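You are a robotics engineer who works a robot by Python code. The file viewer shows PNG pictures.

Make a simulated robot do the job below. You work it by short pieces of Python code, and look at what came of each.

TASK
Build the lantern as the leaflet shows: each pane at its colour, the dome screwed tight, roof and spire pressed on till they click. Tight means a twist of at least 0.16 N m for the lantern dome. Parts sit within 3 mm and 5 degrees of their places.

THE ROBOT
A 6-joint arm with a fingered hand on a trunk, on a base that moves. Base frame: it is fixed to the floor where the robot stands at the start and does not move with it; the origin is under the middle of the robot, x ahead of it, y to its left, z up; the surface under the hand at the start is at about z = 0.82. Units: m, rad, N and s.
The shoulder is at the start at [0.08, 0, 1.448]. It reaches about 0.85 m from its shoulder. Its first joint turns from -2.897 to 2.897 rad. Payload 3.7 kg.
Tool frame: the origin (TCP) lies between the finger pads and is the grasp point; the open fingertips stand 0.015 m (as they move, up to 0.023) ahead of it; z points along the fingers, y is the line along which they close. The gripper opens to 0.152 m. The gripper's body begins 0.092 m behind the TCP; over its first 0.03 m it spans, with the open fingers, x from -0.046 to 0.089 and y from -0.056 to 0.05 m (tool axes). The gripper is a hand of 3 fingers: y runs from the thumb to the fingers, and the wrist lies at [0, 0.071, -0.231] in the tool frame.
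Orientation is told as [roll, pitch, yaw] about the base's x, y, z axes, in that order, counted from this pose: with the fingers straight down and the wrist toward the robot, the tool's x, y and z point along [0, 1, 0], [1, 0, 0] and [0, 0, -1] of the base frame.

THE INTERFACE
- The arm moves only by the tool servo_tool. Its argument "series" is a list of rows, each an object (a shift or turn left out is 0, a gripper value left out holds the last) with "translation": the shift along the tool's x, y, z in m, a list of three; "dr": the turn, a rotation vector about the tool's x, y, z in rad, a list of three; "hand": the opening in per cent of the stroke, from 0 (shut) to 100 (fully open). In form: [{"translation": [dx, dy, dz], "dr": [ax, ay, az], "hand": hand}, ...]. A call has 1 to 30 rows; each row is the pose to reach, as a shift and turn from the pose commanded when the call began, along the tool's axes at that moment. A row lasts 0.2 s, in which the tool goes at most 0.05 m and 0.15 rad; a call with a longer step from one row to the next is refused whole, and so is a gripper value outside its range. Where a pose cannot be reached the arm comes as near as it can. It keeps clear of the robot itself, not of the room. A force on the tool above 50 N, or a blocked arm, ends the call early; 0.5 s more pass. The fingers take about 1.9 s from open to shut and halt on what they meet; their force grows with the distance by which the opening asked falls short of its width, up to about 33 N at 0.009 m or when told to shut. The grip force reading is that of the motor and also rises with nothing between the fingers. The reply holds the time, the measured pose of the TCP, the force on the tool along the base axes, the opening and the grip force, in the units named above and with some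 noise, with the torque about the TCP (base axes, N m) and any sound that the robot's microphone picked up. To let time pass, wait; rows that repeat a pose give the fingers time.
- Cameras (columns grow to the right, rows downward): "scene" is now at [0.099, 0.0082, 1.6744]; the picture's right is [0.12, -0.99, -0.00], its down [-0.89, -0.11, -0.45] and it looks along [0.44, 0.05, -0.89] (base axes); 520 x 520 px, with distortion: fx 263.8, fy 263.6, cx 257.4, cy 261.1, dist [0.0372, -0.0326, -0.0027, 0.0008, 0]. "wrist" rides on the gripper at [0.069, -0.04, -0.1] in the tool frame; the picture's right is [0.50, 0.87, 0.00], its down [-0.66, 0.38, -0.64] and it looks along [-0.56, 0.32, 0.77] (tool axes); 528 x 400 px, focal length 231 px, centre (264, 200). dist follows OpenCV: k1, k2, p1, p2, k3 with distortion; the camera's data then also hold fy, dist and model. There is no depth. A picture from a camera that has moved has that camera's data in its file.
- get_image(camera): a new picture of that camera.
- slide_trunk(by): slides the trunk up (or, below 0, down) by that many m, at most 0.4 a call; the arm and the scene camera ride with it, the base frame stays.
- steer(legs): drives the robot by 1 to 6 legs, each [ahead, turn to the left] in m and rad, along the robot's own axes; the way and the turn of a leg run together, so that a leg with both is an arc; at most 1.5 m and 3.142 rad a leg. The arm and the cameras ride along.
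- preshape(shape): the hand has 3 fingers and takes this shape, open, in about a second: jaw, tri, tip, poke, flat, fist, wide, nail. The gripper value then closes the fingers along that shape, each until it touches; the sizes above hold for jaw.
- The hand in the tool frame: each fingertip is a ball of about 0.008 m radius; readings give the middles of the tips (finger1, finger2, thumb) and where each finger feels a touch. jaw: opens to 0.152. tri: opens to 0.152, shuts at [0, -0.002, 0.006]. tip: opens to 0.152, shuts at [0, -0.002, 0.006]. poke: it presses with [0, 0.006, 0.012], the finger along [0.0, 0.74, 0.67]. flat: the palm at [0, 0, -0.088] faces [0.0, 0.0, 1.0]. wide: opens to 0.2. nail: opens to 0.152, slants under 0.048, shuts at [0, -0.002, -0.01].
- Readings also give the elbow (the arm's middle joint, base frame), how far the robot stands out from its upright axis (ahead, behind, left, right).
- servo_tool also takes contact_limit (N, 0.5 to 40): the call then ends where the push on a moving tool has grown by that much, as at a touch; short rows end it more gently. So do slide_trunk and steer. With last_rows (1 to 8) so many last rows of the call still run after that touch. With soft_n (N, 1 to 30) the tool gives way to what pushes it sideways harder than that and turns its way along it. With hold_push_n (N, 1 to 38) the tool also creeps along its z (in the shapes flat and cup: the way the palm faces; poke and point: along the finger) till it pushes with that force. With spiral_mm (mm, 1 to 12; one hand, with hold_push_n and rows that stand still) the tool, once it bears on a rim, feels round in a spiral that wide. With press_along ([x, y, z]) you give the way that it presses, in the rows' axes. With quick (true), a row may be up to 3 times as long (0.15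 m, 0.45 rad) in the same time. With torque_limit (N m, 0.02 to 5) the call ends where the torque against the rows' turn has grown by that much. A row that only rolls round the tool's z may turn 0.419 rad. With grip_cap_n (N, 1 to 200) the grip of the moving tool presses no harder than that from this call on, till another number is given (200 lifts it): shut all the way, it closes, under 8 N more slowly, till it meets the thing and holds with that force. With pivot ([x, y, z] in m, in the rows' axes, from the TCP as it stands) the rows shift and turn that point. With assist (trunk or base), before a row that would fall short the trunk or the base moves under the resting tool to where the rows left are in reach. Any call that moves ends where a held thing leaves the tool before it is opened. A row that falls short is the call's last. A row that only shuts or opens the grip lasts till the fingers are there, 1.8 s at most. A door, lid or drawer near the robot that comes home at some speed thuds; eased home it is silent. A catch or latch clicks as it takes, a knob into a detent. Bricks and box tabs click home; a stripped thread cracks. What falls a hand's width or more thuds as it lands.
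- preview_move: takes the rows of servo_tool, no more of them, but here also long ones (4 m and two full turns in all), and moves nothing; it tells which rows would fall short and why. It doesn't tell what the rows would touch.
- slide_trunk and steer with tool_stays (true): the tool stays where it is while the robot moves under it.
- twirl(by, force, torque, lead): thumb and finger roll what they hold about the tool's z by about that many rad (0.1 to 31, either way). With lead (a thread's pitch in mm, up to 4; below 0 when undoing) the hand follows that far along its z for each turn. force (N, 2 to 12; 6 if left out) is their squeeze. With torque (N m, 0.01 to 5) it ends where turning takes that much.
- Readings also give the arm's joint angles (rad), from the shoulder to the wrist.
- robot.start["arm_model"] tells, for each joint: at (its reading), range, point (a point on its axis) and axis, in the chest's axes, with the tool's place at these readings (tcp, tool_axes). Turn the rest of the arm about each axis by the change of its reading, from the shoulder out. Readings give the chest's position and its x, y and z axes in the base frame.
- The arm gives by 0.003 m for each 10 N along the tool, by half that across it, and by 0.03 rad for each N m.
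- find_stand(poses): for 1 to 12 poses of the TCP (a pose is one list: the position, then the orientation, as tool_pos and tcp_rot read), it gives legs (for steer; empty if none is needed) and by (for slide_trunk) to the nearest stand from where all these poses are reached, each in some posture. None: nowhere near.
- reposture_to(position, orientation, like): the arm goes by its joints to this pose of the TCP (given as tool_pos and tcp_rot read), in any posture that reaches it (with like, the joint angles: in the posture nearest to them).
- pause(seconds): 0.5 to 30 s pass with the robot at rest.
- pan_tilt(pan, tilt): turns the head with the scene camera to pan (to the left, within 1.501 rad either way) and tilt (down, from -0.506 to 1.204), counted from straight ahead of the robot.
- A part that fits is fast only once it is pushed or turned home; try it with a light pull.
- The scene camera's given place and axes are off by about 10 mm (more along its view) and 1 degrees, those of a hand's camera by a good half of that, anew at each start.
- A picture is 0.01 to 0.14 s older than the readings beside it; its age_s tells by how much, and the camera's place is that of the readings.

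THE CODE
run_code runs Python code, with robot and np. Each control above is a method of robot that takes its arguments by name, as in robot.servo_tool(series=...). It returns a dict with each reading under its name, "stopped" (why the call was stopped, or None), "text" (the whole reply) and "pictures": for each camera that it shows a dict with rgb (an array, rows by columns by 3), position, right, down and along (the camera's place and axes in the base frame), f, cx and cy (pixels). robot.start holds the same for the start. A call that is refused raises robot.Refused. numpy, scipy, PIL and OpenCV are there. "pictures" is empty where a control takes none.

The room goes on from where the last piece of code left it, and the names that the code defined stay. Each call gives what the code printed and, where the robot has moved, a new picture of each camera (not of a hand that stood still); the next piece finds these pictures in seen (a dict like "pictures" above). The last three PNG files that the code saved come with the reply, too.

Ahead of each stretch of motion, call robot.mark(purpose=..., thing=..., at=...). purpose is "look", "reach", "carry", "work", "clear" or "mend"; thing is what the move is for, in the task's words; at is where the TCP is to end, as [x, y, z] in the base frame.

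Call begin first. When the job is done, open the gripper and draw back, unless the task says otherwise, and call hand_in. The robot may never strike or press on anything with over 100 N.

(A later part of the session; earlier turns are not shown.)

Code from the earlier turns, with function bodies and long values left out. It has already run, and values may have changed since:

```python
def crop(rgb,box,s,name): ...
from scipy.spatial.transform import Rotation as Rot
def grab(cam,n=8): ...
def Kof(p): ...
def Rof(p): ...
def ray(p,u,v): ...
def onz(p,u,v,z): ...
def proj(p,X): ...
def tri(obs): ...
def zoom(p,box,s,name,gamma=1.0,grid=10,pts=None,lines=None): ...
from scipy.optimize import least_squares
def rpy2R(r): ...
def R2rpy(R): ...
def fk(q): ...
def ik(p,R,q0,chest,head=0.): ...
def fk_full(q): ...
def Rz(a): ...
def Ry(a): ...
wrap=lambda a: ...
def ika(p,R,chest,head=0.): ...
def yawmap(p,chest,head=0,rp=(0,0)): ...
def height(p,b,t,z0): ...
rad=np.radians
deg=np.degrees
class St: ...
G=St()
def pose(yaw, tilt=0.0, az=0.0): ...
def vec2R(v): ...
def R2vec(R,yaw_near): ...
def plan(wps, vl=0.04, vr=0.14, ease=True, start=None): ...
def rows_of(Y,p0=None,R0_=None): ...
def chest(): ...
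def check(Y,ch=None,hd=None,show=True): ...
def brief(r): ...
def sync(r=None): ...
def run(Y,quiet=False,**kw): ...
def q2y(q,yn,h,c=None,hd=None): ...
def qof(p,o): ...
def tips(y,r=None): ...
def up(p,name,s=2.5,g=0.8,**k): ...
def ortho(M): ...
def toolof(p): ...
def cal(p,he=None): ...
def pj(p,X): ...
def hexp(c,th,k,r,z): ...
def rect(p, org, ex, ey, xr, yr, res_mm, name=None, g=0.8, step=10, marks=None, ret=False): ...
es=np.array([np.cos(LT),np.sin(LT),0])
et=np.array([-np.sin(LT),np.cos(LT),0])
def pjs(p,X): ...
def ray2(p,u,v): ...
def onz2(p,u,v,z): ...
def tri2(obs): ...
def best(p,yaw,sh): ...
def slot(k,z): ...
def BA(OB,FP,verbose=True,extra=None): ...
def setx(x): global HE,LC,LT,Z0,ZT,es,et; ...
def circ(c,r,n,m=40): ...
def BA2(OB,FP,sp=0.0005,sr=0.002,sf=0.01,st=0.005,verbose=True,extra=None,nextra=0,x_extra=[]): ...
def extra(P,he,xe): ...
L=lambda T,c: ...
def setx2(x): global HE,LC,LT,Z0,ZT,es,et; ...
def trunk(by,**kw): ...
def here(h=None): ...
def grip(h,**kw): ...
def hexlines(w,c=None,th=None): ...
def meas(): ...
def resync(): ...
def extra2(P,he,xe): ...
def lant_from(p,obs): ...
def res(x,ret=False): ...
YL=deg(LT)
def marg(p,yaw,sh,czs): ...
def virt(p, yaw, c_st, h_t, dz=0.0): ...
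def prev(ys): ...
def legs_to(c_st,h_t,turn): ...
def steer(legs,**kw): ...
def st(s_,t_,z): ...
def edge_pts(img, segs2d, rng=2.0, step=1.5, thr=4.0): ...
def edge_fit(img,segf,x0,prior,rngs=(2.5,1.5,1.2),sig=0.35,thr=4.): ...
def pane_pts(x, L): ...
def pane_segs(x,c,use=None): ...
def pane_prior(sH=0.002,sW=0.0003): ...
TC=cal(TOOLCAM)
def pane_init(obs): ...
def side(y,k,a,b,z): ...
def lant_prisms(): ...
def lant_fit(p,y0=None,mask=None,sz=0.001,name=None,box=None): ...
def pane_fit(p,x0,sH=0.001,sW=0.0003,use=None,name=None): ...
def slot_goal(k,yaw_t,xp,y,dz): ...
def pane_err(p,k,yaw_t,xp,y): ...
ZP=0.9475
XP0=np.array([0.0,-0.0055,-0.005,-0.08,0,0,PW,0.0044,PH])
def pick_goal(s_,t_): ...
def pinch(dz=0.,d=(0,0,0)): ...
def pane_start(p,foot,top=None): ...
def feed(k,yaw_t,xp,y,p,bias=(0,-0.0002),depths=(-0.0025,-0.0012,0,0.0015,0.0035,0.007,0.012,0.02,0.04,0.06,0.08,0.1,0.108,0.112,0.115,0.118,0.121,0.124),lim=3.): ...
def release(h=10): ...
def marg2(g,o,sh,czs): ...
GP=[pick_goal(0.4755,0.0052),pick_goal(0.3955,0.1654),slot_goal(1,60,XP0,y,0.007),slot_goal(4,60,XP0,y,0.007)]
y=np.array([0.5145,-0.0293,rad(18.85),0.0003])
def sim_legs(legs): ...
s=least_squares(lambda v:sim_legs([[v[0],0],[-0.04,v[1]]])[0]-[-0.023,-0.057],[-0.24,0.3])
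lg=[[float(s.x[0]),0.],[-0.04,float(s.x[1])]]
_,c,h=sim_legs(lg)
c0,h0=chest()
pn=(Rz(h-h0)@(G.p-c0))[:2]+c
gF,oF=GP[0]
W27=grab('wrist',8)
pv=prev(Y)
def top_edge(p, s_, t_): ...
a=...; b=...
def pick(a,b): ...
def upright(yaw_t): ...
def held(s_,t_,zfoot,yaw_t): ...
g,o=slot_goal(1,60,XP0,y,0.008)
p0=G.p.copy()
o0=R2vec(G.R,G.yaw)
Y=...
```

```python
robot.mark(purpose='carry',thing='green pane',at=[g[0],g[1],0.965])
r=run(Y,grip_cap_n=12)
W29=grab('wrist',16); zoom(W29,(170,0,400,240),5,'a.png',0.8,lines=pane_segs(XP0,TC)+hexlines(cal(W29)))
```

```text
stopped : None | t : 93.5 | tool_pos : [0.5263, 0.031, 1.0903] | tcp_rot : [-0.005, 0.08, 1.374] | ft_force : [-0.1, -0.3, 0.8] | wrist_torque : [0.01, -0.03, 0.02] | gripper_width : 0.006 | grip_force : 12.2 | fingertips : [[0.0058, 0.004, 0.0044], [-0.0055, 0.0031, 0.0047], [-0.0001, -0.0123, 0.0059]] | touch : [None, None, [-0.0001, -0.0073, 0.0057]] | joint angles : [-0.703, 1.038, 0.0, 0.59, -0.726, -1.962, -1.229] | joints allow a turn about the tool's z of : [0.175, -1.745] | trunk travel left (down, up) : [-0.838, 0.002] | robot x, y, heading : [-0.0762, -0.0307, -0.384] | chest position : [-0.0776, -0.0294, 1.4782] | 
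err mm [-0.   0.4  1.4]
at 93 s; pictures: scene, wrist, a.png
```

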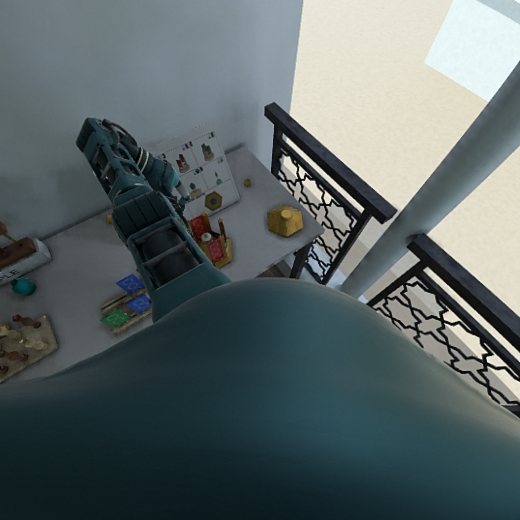

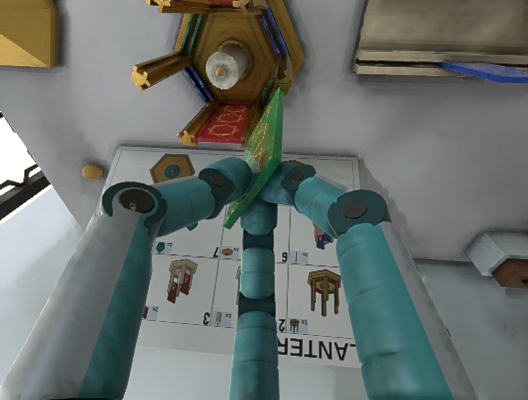

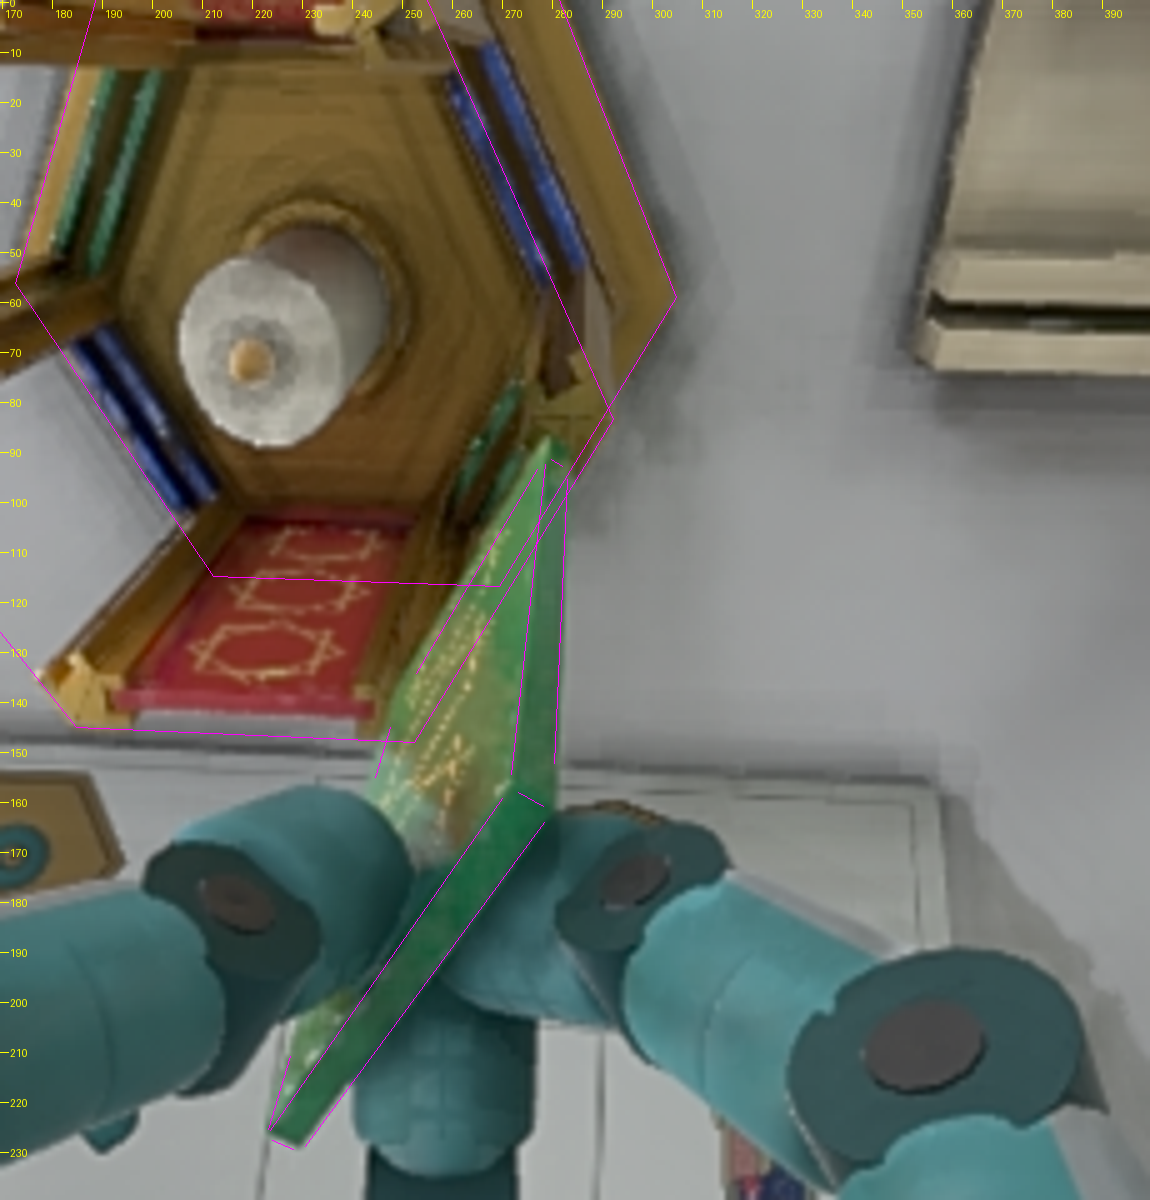

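```python
x0=pane_start(W29,[(279,86.3),(283,89)],[(272.5,158.5),(279.8,161.5),(222.8,226),(229,229)])
xp,e=pane_fit(W29,x0,name='a.png'); y,e2,sd,n=lant_fit(W29,y,name='b.png'); print(xp,e,y,e2,n); pane_err(W29,1,60,xp,y)
g,o=slot_goal(1,60,xp,y,0.003); print(g,o); print(check(np.array([np.r_[g,o,0],np.r_[g-[0,0,0.008],o,0]])))
```

```text
[ 0.0011 -0.006  -0.006  -0.0678  0.019   0.0068  0.053   0.0045  0.117 ] 0.16116498075822272 [ 0.5138 -0.0287  0.3311  0.0014] 0.39317664257852464 136
foot vs slot mm (along, across, depth) [ 2.45 -1.47 -8.8 ] turn deg [0.68 0.82 0.52]
[0.5267 0.0315 1.084 ] [79.3616  0.3418 -4.0178]
[ 0.527  0.032  1.084 79.362  0.342 -4.018  0.   ] (array([-0.7 ,  1.  ,  0.  ,  0.65, -0.73, -1.96, -1.24]), np.float64(0.05))
[ 0.527  0.032  1.076 79.362  0.342 -4.018  0.   ] (array([-0.7 ,  1.01,  0.  ,  0.61, -0.72, -1.93, -1.21]), np.float64(0.08))
0.05138327626120942
at 93 s; pictures: a.png, b.png
```

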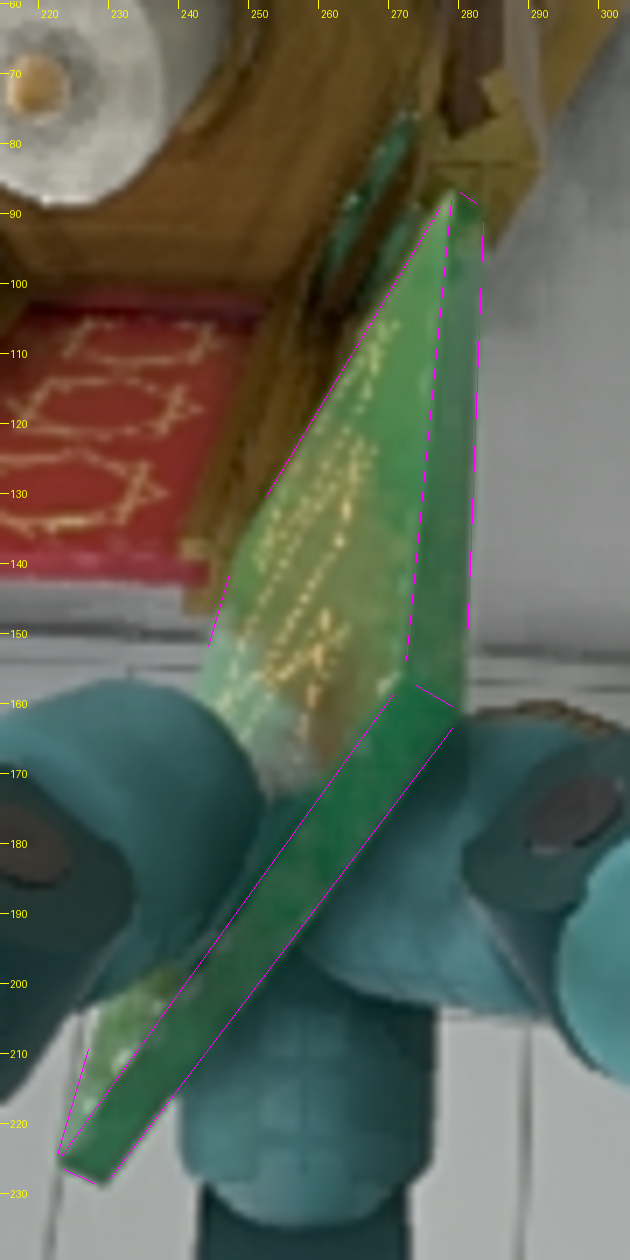

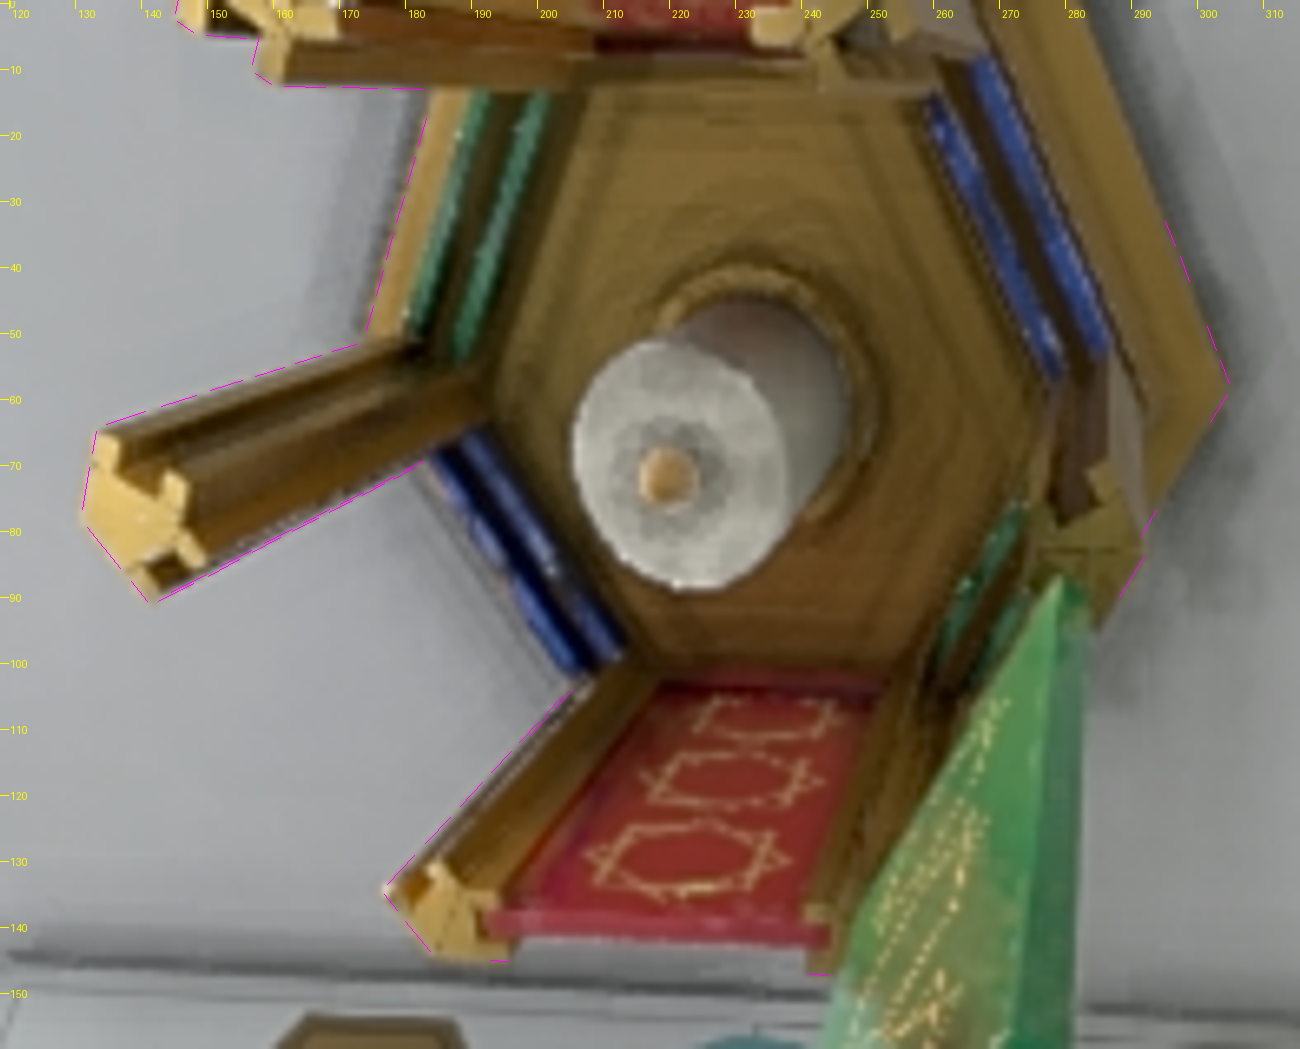

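```python
def align(k,yaw_t,xp,y,dz=0.003):
    resync(); g,o=slot_goal(k,yaw_t,xp,y,dz)
    Y=plan([(g,o,0)],vl=0.004,vr=0.03); m=check(Y,show=False); print('margin',m)
    if m<0.005: print('NOT MOVED'); return None,xp,y
    r=run(Y,quiet=True)
    W=grab('wrist',16); xp,e=pane_fit(W,xp,name='a.png'); y,e2,sd,n=lant_fit(W,y); print(xp,e,y,e2); pane_err(W,k,yaw_t,xp,y); return W,xp,y
W30,xp,y=align(1,60,xp,y)
for dz in (0.005,0.01,0.015,0.02): check(np.array([here()-np.r_[0,0,dz,0,0,0,0]]))
```

```text
margin 0.04467794740492015
[ 0.0013 -0.006  -0.0062 -0.0678  0.0204  0.0026  0.053   0.0044  0.1168] 0.15162006706332332 [ 0.5144 -0.0285  0.3309  0.0004] 0.4203494505678554
foot vs slot mm (along, across, depth) [ 0.86  0.23 -2.98] turn deg [-0.01  0.09 -0.34]
[ 0.527  0.032  1.079 79.362  0.342 -4.018  0.   ] (array([-0.7 ,  1.01,  0.  ,  0.62, -0.72, -1.94, -1.22]), np.float64(0.07))
[ 0.527  0.032  1.074 79.362  0.342 -4.018  0.   ] (array([-0.7 ,  1.01,  0.  ,  0.59, -0.71, -1.92, -1.21]), np.float64(0.09))
[ 0.527  0.032  1.069 79.362  0.342 -4.018  0.   ] (array([-0.7 ,  1.02,  0.  ,  0.56, -0.71, -1.9 , -1.19]), np.float64(0.11))
[ 0.527  0.032  1.064 79.362  0.342 -4.018  0.   ] (array([-0.7 ,  1.02,  0.  ,  0.53, -0.7 , -1.88, -1.17]), np.float64(0.13))
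at 94 s; pictures: scene, wrist, a.png
```

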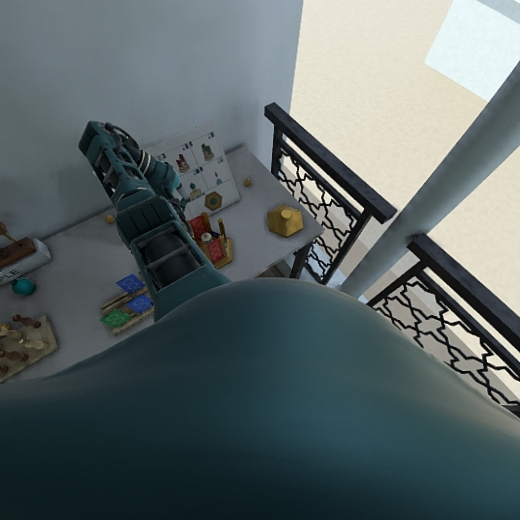

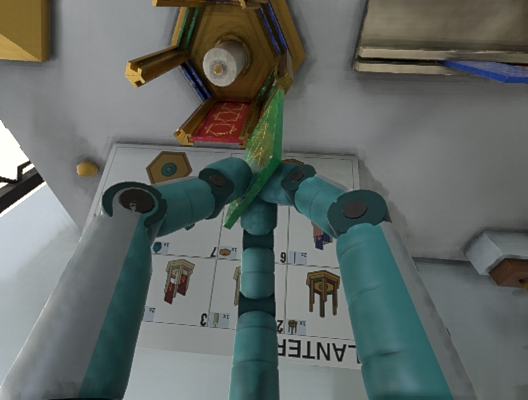

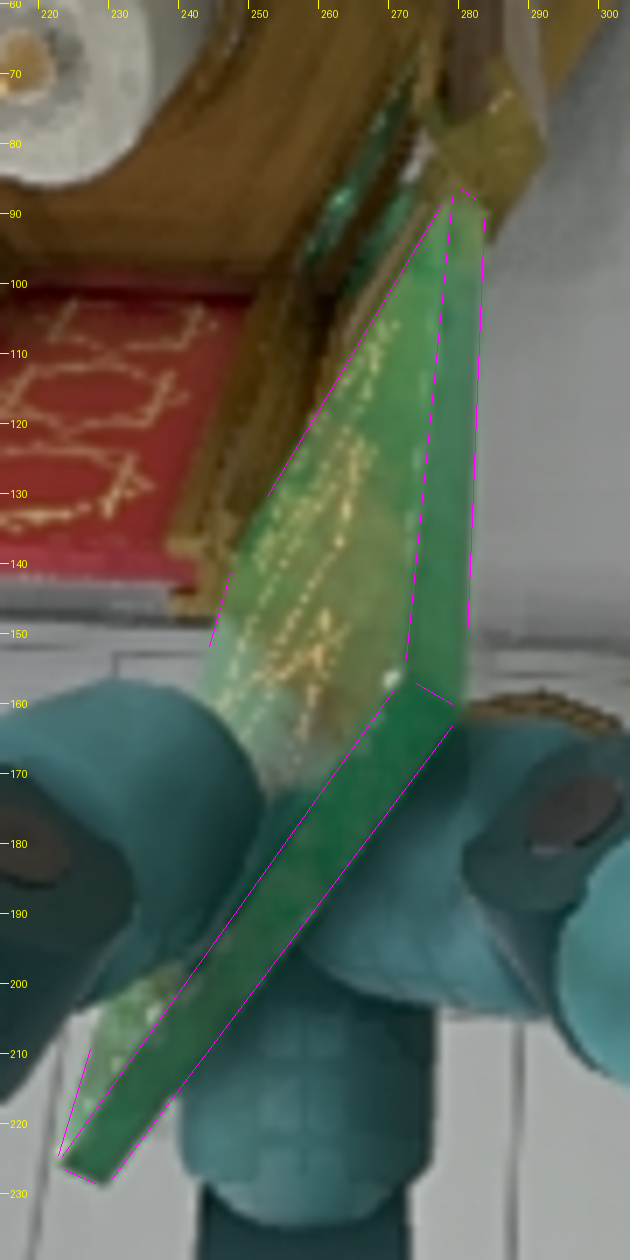

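```python
r,dep=feed(1,60,xp,y,W30,depths=(-0.0025,-0.0012,0,0.0015,0.0035,0.007,0.011,0.015))
if not r['stopped']:
    z1=meas()[0][2]
    r=robot.slide_trunk(by=-(0.123-dep),contact_limit=3); G.last=r; print(r['text']); resync(); dep=dep+z1-G.p[2]; print('depth',dep)
W31=grab('wrist',8); zoom(W31,(150,60,360,260),6,'a.png',0.8)
```

```text
foot vs slot mm (along, across, depth) [ 0.86  0.23 -2.98] turn deg [-0.01  0.09 -0.34]
margin 0.05887199420819922
stopped : None | t : 96.4 | tool_pos : [0.5288, 0.0324, 1.066] | tcp_rot : [-0.016, 0.068, 1.385] | ft_force : [-0.1, -0.2, -0.4] | wrist_torque : [0.02, 0.01, -0.02] | gripper_width : 0.006 | grip_force : 11.6 | fingertips : [[0.0058, 0.004, 0.0044], [-0.0055, 0.0031, 0.0047], [-0.0001, -0.0123, 0.0059]] | touch : [None, None, [0.0006, -0.0067, 0.0061]] | joint angles : [-0.703, 1.033, 0.0, 0.513, -0.7, -1.88, -1.168] | joints allow a turn about the tool's z of : [0.0, -1.745] | trunk travel left (down, up) : [-0.838, 0.002] | robot x, y, heading : [-0.0762, -0.0307, -0.384] | chest position : [-0.0775, -0.0295, 1.4782] | 
err mm [ 1.3  1.5 -0.1]
depth reached 0.0144
t: 103.1
tool_pos: [0.5276, 0.0314, 0.9644]
tcp_rot: [-0.016, 0.068, 1.385]
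ft_force: [-1.0, -1.0, 1.4]
wrist_torque: [-0.02, -0.01, 0.02]
gripper_width: 0.0059
grip_force: 11.9
shape: jaw
fingertips: [[0.0063, 0.0029, 0.0049], [-0.0055, 0.0031, 0.0047], [-0.0001, -0.0123, 0.0059]]
touch: [-, -, [0.0005, -0.0075, 0.0059]]
joint angles: [-0.703, 1.033, 0.0, 0.517, -0.702, -1.883, -1.171]
elbow: [0.2925, 0.0349, 1.2307]
trunk travel left (down, up): [-0.736, 0.104]
robot x, y, heading: [-0.0762, -0.0307, -0.384]
stands out: [0.588, 0.268, 0.431, 0.304]
chest position: [-0.0787, -0.0289, 1.3744]
chest axes: [[0.9257, -0.3782, -0.0002], [0.3782, 0.9257, -0.0002], [0.0003, 0.0, 1.0]]
head pan, tilt: [0.12, 1.107]
stopped: the force on the tool changed by as much as was asked; the commanded pose is now the measured one
depth 0.11654377471670818
at 103 s; pictures: scene, wrist, a.png
```

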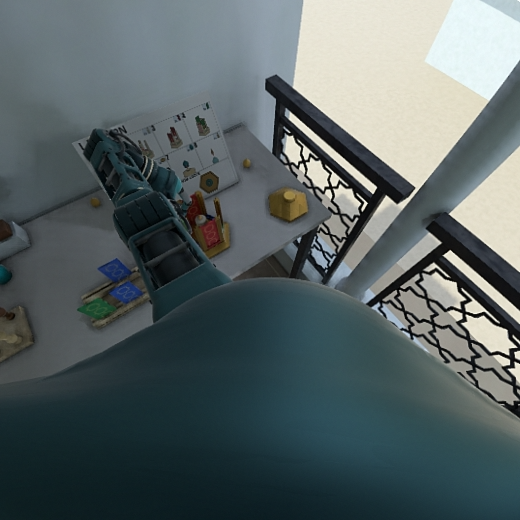

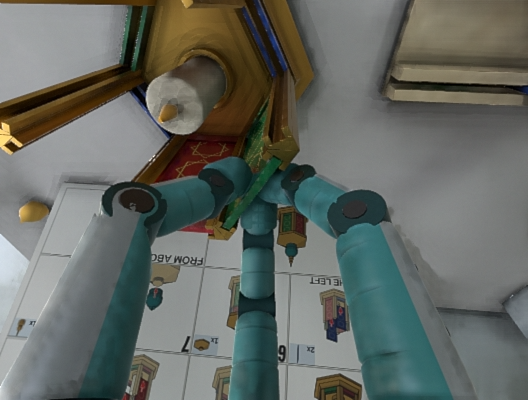

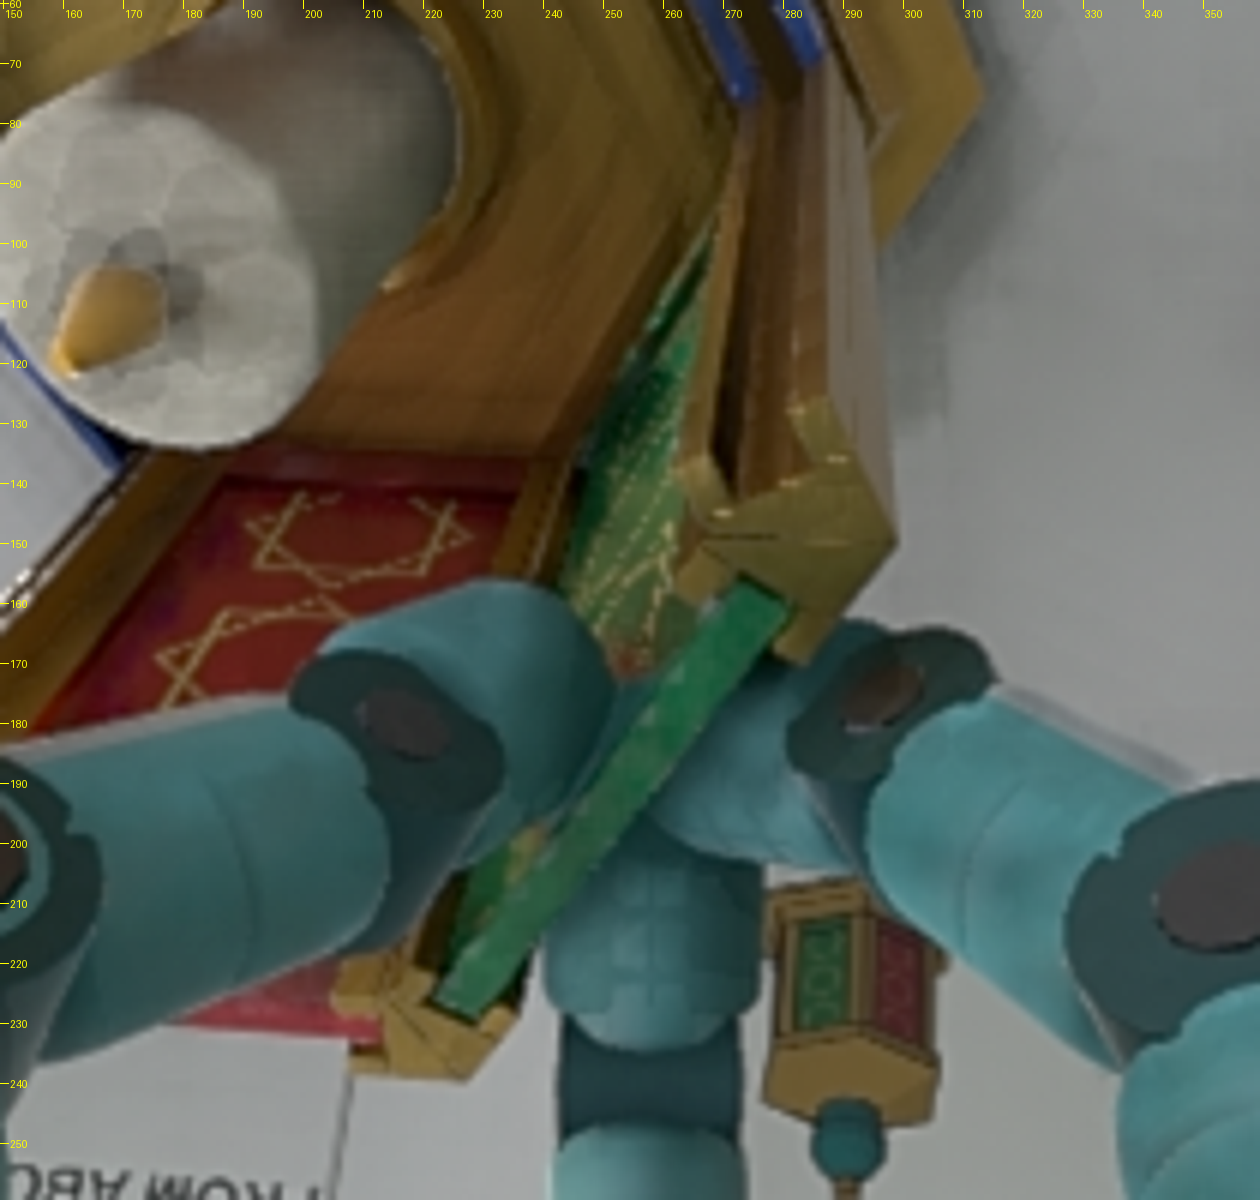

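```python
robot.mark(purpose='clear',thing='green pane',at=[G.p[0],G.p[1],1.065])
o=release(11)
r=trunk(0.102)
W32=grab('wrist',6)
gN,oN=pick_goal(0.3955,0.1654)
robot.mark(purpose='reach',thing='green pane',at=gN.tolist())
r=steer([[-0.035,0.]]); resync()
for nm,(g,o_) in dict(k4h=slot_goal(4,60,XP0,y,0.009),k4s=slot_goal(4,60,XP0,y,-0.07),bF=pick_goal(0.4755,0.0855),bN=pick_goal(0.3955,0.0855),k2h=slot_goal(2,120,XP0,y,0.009),k5h=slot_goal(5,120,XP0,y,0.009),k5s=slot_goal(5,120,XP0,y,-0.124)).items():
    c,h=chest(); print(nm,[ (lambda so:(round(so[0][1],2),round(so[0][0][3],2)) if so else None)(ika(g,vec2R(o_),c-[0,0,dz],h)) for dz in (0,0.05)])
Y=plan([(st(0.45,-0.01,1.055),upright(110),18),(gN+[0,0,0.06]-0.02*et,upright(168),24),(gN+[0,0,0.028],oN,25)]); print(check(Y,show=False)); pv=prev(Y); print(pv)
if 'every row' in pv:
    r=run(Y); W33=grab('wrist',10); a,b,dz=top_edge(W33,0.3955,0.1654)
zoom(W32,(120,0,360,260),4.5,'b.png',0.8)
```

```text
stopped : None | t : 104.5 | tool_pos : [0.5276, 0.0314, 0.9641] | tcp_rot : [-0.016, 0.068, 1.385] | ft_force : [-0.6, -0.6, 0.3] | mean force : [0.13, -0.02, 0.19] | wrist_torque : [0.01, -0.01, 0.02] | gripper_width : 0.0173 | grip_force : 0.0 | fingertips : [[0.014, 0.0077, 0.0059], [-0.0123, 0.0085, 0.0063], [0.0005, -0.0175, 0.0065]] | joint angles : [-0.702, 1.033, 0.0, 0.517, -0.7, -1.88, -1.169] | joints allow a turn about the tool's z of : [0.0, -1.745] | trunk travel left (down, up) : [-0.736, 0.104] | robot x, y, heading : [-0.0762, -0.0307, -0.384] | chest position : [-0.079, -0.0289, 1.3744] | 
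err mm [ 0.1 -0.5  1. ]
stopped : None | t : 106.1 | tool_pos : [0.5269, 0.0312, 1.0655] | tcp_rot : [-0.019, 0.068, 1.383] | ft_force : [0.3, 0.1, 0.4] | wrist_torque : [0.01, 0.04, 0.01] | gripper_width : 0.0167 | grip_force : 0.1 | fingertips : [[0.014, 0.0077, 0.0059], [-0.0138, 0.0079, 0.0065], [-0.0001, -0.016, 0.0059]] | joint angles : [-0.703, 1.037, 0.0, 0.503, -0.7, -1.873, -1.162] | trunk travel left (down, up) : [-0.838, 0.002] | robot x, y, heading : [-0.0762, -0.0307, -0.384] | chest position : [-0.0786, -0.0293, 1.4773] | 
t: 107.6
tool_pos: [0.4919, 0.0459, 1.0679]
tcp_rot: [-0.021, 0.068, 1.383]
ft_force: [0.1, -0.2, -0.2]
wrist_torque: [0.01, 0.0, 0.03]
gripper_width: 0.0167
grip_force: 0.0
shape: jaw
fingertips: [[0.014, 0.0077, 0.0059], [-0.0138, 0.0079, 0.0065], [-0.0001, -0.016, 0.0059]]
joint angles: [-0.703, 1.035, 0.0, 0.511, -0.7, -1.88, -1.168]
elbow: [0.2586, 0.0495, 1.3329]
trunk travel left (down, up): [-0.837, 0.003]
robot x, y, heading: [-0.1126, -0.0153, -0.385]
stands out: [0.586, 0.268, 0.432, 0.304]
chest position: [-0.1149, -0.0147, 1.4761]
chest axes: [[0.9256, -0.3785, 0.0025], [0.3785, 0.9256, -0.0001], [-0.0023, 0.001, 1.0]]
head pan, tilt: [0.12, 1.107]
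centre s,t -0.11345149346088243 0.023385008691367903 heading_t -41.17837521590148 shoulder s,t -0.05323841663678001 -0.02928742602903155
k4h [(np.float64(0.13), np.float64(0.74)), (np.float64(0.02), np.float64(0.88))]
k4s [None, (np.float64(0.22), np.float64(0.61))]
bF [(np.float64(0.2), np.float64(1.15)), (np.float64(0.15), np.float64(1.33))]
bN [(np.float64(0.22), np.float64(1.54)), (np.float64(0.17), np.float64(1.7))]
k2h [(np.float64(0.41), np.float64(1.54)), (np.float64(0.29), np.float64(1.62))]
k5h [(np.float64(0.63), np.float64(1.1)), (np.float64(0.55), np.float64(1.19))]
k5s [(np.float64(0.37), np.float64(0.4)), (np.float64(0.78), np.float64(0.81))]
0.10687015204972239
every row is in reach

stopped : None | t : 111.4 | tool_pos : [0.3189, 0.2789, 0.9685] | tcp_rot : [0.001, 0.08, -2.813] | ft_force : [0.1, -0.2, -0.2] | wrist_torque : [-0.02, 0.01, -0.01] | gripper_width : 0.0384 | grip_force : 0.2 | fingertips : [[0.023, 0.013, 0.0062], [-0.0232, 0.0124, 0.0058], [-0.0002, -0.0272, 0.0063]] | joint angles : [-1.22, 0.321, 0.0, 1.496, -0.384, -1.133, -2.599] | joints allow a turn about the tool's z of : [5.76, -0.175] | trunk travel left (down, up) : [-0.837, 0.003] | robot x, y, heading : [-0.1124, -0.0154, -0.385] | chest position : [-0.1099, -0.0173, 1.4769] | 
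err mm [ 2.8 -4.4 -1.6]
top edge s,t 0.3963353424899368 0.1646836008124233 [ 0.0008 -0.0007 -0.0042  0.0004] 0.09346086230856028
at 111 s; pictures: scene, wrist, a.png, b.png
```

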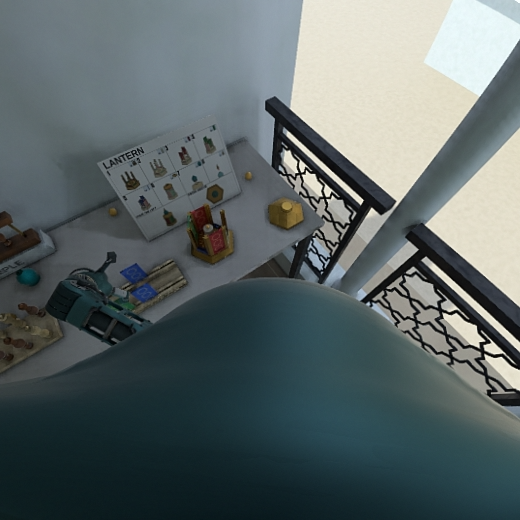

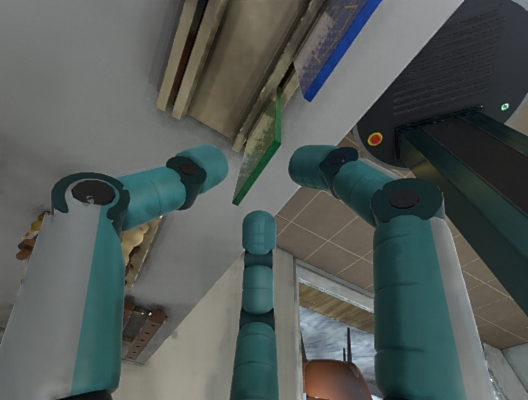

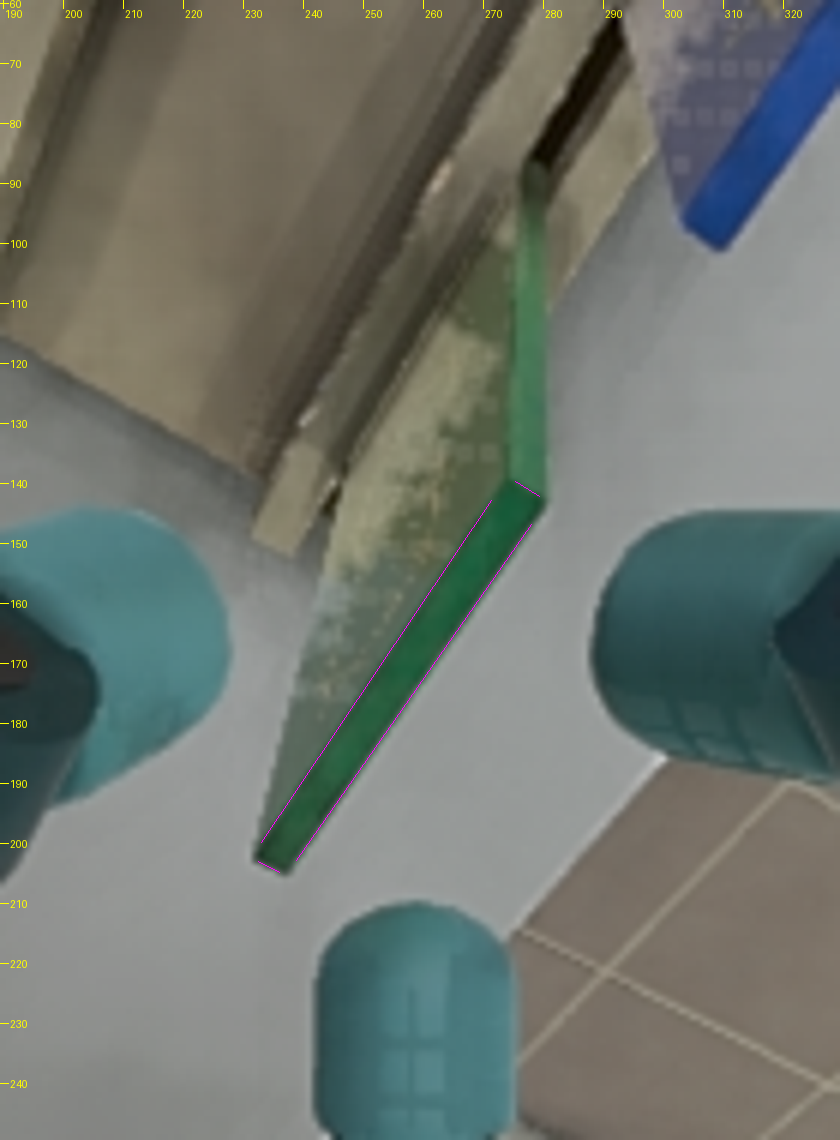

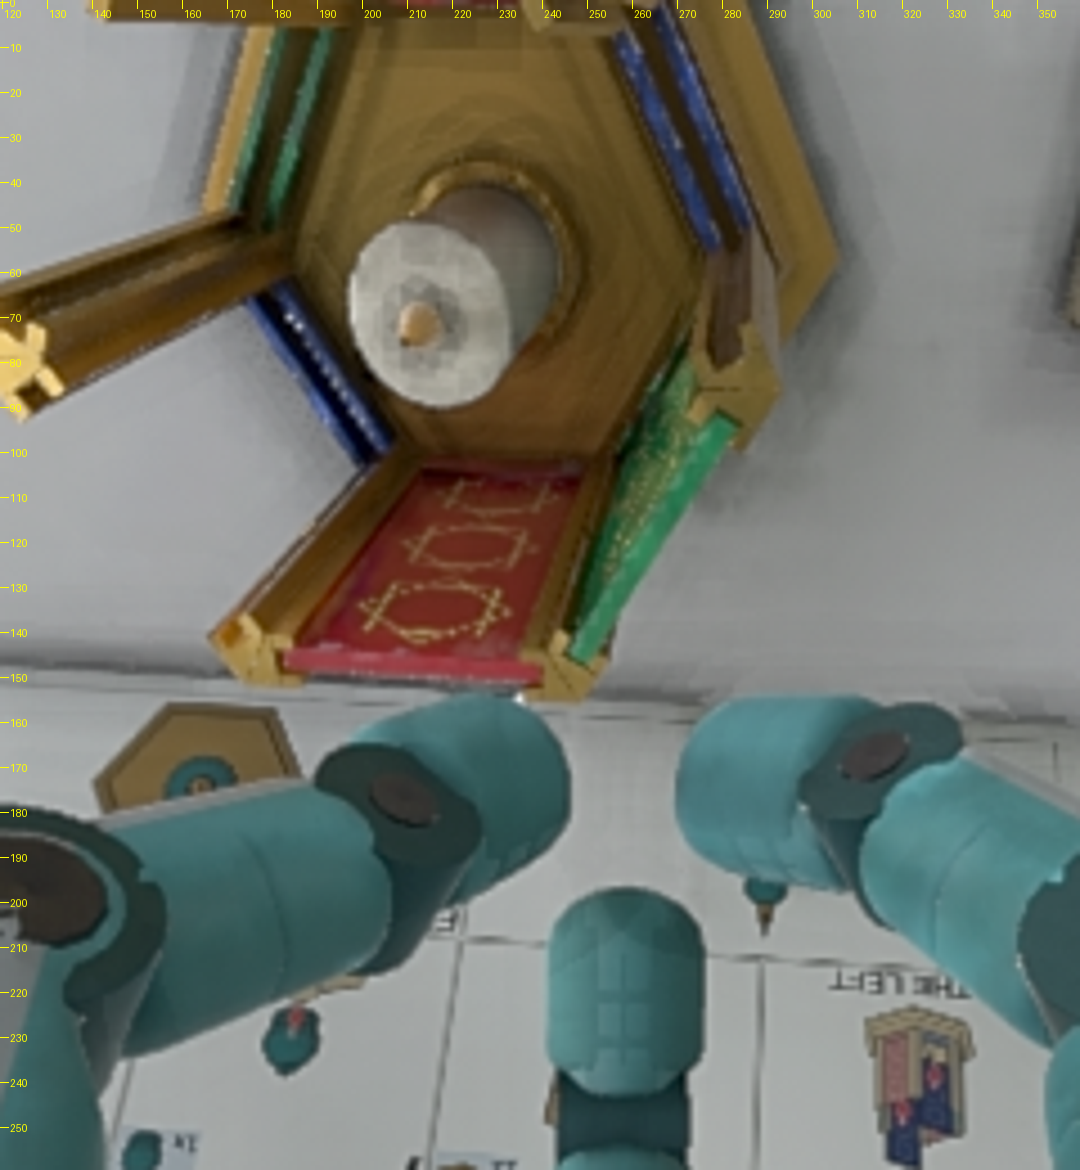

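```python
r=pick(a,b)
y=np.array([0.5145,-0.029,rad(18.9),0.0005])
XP1=XP0.copy(); XP1[:6]=[0.0005,-0.006,-0.0057,-0.075,0.015,0]
g,o=slot_goal(4,60,XP1,y,0.008); p0=G.p.copy(); o0=R2vec(G.R,G.yaw)
Y=plan([(p0+[0,0,0.028],o0,0),held(0.398,0.162,0.93,170),held(0.412,0.10,0.978,145),held(0.44,-0.13,0.985,90),(g,o,0)],vl=0.035,vr=0.125)
print(check(Y,show=False),len(Y)); pv=prev(Y); print(pv)
if 'every row' in pv and r['grip_force']>7 and r['gripper_width']>0.0015:
    robot.mark(purpose='carry',thing='green pane',at=[g[0],g[1],0.965])
    r=run(Y)
    W34=grab('wrist',16); zoom(W34,(200,0,420,240),5,'a.png',0.8,lines=pane_segs(XP1,TC)+hexlines(cal(W34)))
```

```text
0.4172742836089043
stopped : None | t : 114.3 | tool_pos : [0.3179, 0.2831, 0.9427] | tcp_rot : [0.0, 0.074, -2.81] | ft_force : [-1.4, -0.2, -0.1] | mean force : [0.05, -0.23, 0.2] | wrist_torque : [0.0, 0.02, -0.01] | gripper_width : 0.0081 | grip_force : 10.4 | fingertips : [[0.0073, 0.0046, 0.0059], [-0.0084, 0.0057, 0.0049], [-0.0002, -0.0123, 0.0058]] | touch : [[0.0085, -0.0024, 0.0059], [-0.0088, -0.0013, 0.005], [0.0005, -0.0077, 0.0062]] | joint angles : [-1.225, 0.318, 0.0, 1.4, -0.4, -1.045, -2.555] | joints allow a turn about the tool's z of : [2.094, -0.175] | trunk travel left (down, up) : [-0.837, 0.003] | robot x, y, heading : [-0.1124, -0.0154, -0.385] | chest position : [-0.1098, -0.0172, 1.4769] | 
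err mm [0.8 0.2 0.6]
0.08850887308918098 21
every row is in reach

stopped : None | t : 119.0 | tool_pos : [0.5058, -0.0797, 1.0863] | tcp_rot : [-0.014, 0.078, 1.378] | ft_force : [0.0, 0.4, -0.8] | wrist_torque : [-0.03, -0.02, -0.03] | gripper_width : 0.0055 | grip_force : 10.3 | fingertips : [[0.0061, 0.0045, 0.0052], [-0.0061, 0.0039, 0.0032], [0.0004, -0.0129, 0.0069]] | touch : [[0.004, -0.0004, 0.0056], [-0.0038, 0.0005, 0.0046], [0.0004, -0.007, 0.0057]] | joint angles : [-0.485, 0.93, 0.0, 0.815, -0.787, -1.887, -1.477] | joints allow a turn about the tool's z of : [0.349, -1.571] | trunk travel left (down, up) : [-0.837, 0.003] | robot x, y, heading : [-0.1124, -0.0154, -0.385] | chest position : [-0.1099, -0.0174, 1.4769] | 
err mm [ 0.4 -1.1 -2.1]
at 119 s; pictures: scene, wrist, a.png
```

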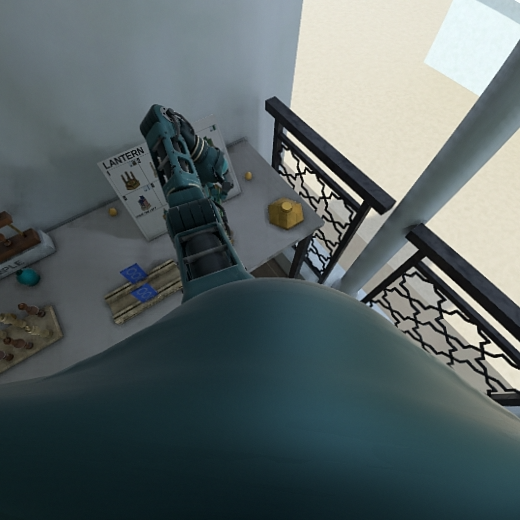

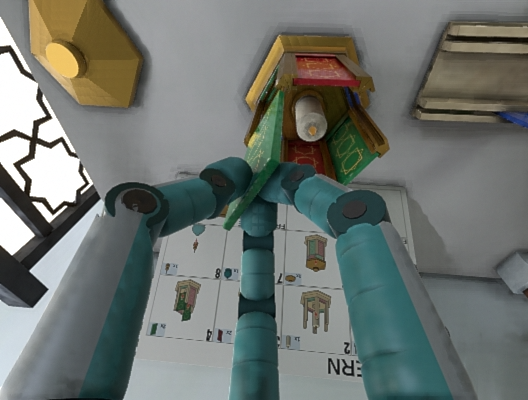

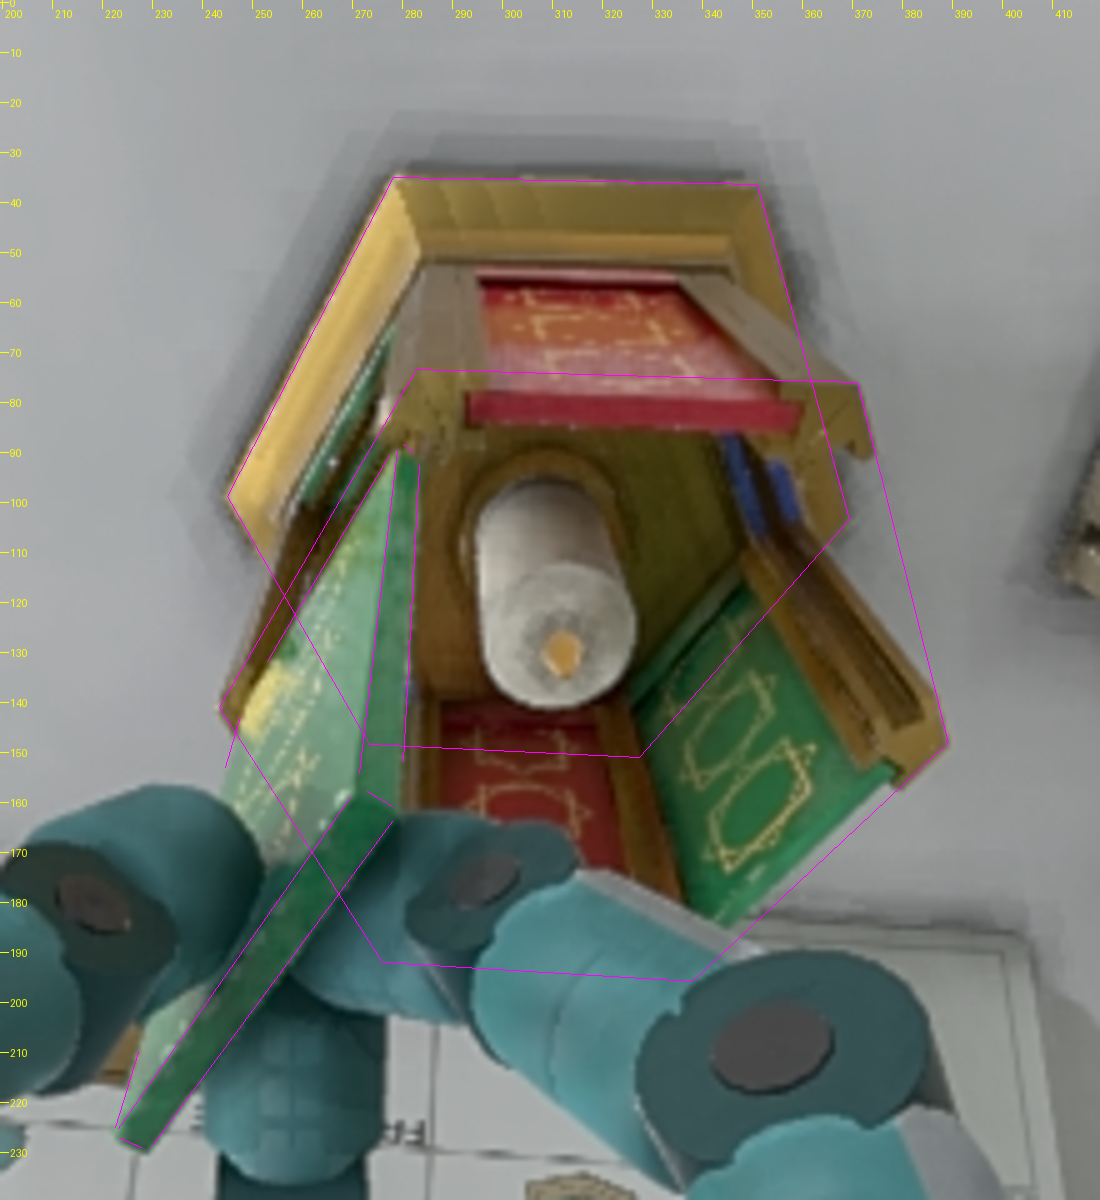

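```python
x0=pane_start(W34,[(278.7,89),(283,91.5)],[(271.3,157.3),(279,161.5),(222.8,226.8),(229,229.8)])
xp,e=pane_fit(W34,x0,name='a.png'); y,e2,sd,n=lant_fit(W34,y,name='b.png'); print(xp,e,y,e2,n); pane_err(W34,4,60,xp,y)
for dz in (0.05,0.06,0.07,0.08): check(np.array([here()-np.r_[0,0,dz,0,0,0,0]]))
```

```text
[ 0.0003 -0.0061 -0.0062 -0.0817  0.0113 -0.005   0.0529  0.0047  0.1171] 0.1186568038873367 [ 0.5147 -0.0291  0.326   0.0015] 0.4044692103943423 130
foot vs slot mm (along, across, depth) [-0.85  0.44 -6.51] turn deg [-0.3  -0.17 -0.68]
[ 0.505 -0.079  1.038 78.9    0.016 -4.382  0.   ] (array([-0.49,  0.94,  0.  ,  0.6 , -0.75, -1.74, -1.33]), np.float64(0.26))
[ 0.505 -0.079  1.028 78.9    0.016 -4.382  0.   ] (array([-0.49,  0.96,  0.  ,  0.52, -0.74, -1.7 , -1.29]), np.float64(0.31))
[ 0.505 -0.079  1.018 78.9    0.016 -4.382  0.   ] (array([-0.49,  0.99,  0.  ,  0.41, -0.74, -1.64, -1.24]), np.float64(0.36))
[ 0.505 -0.079  1.008 78.9    0.016 -4.382  0.   ] OUT
at 119 s; pictures: a.png, b.png
```

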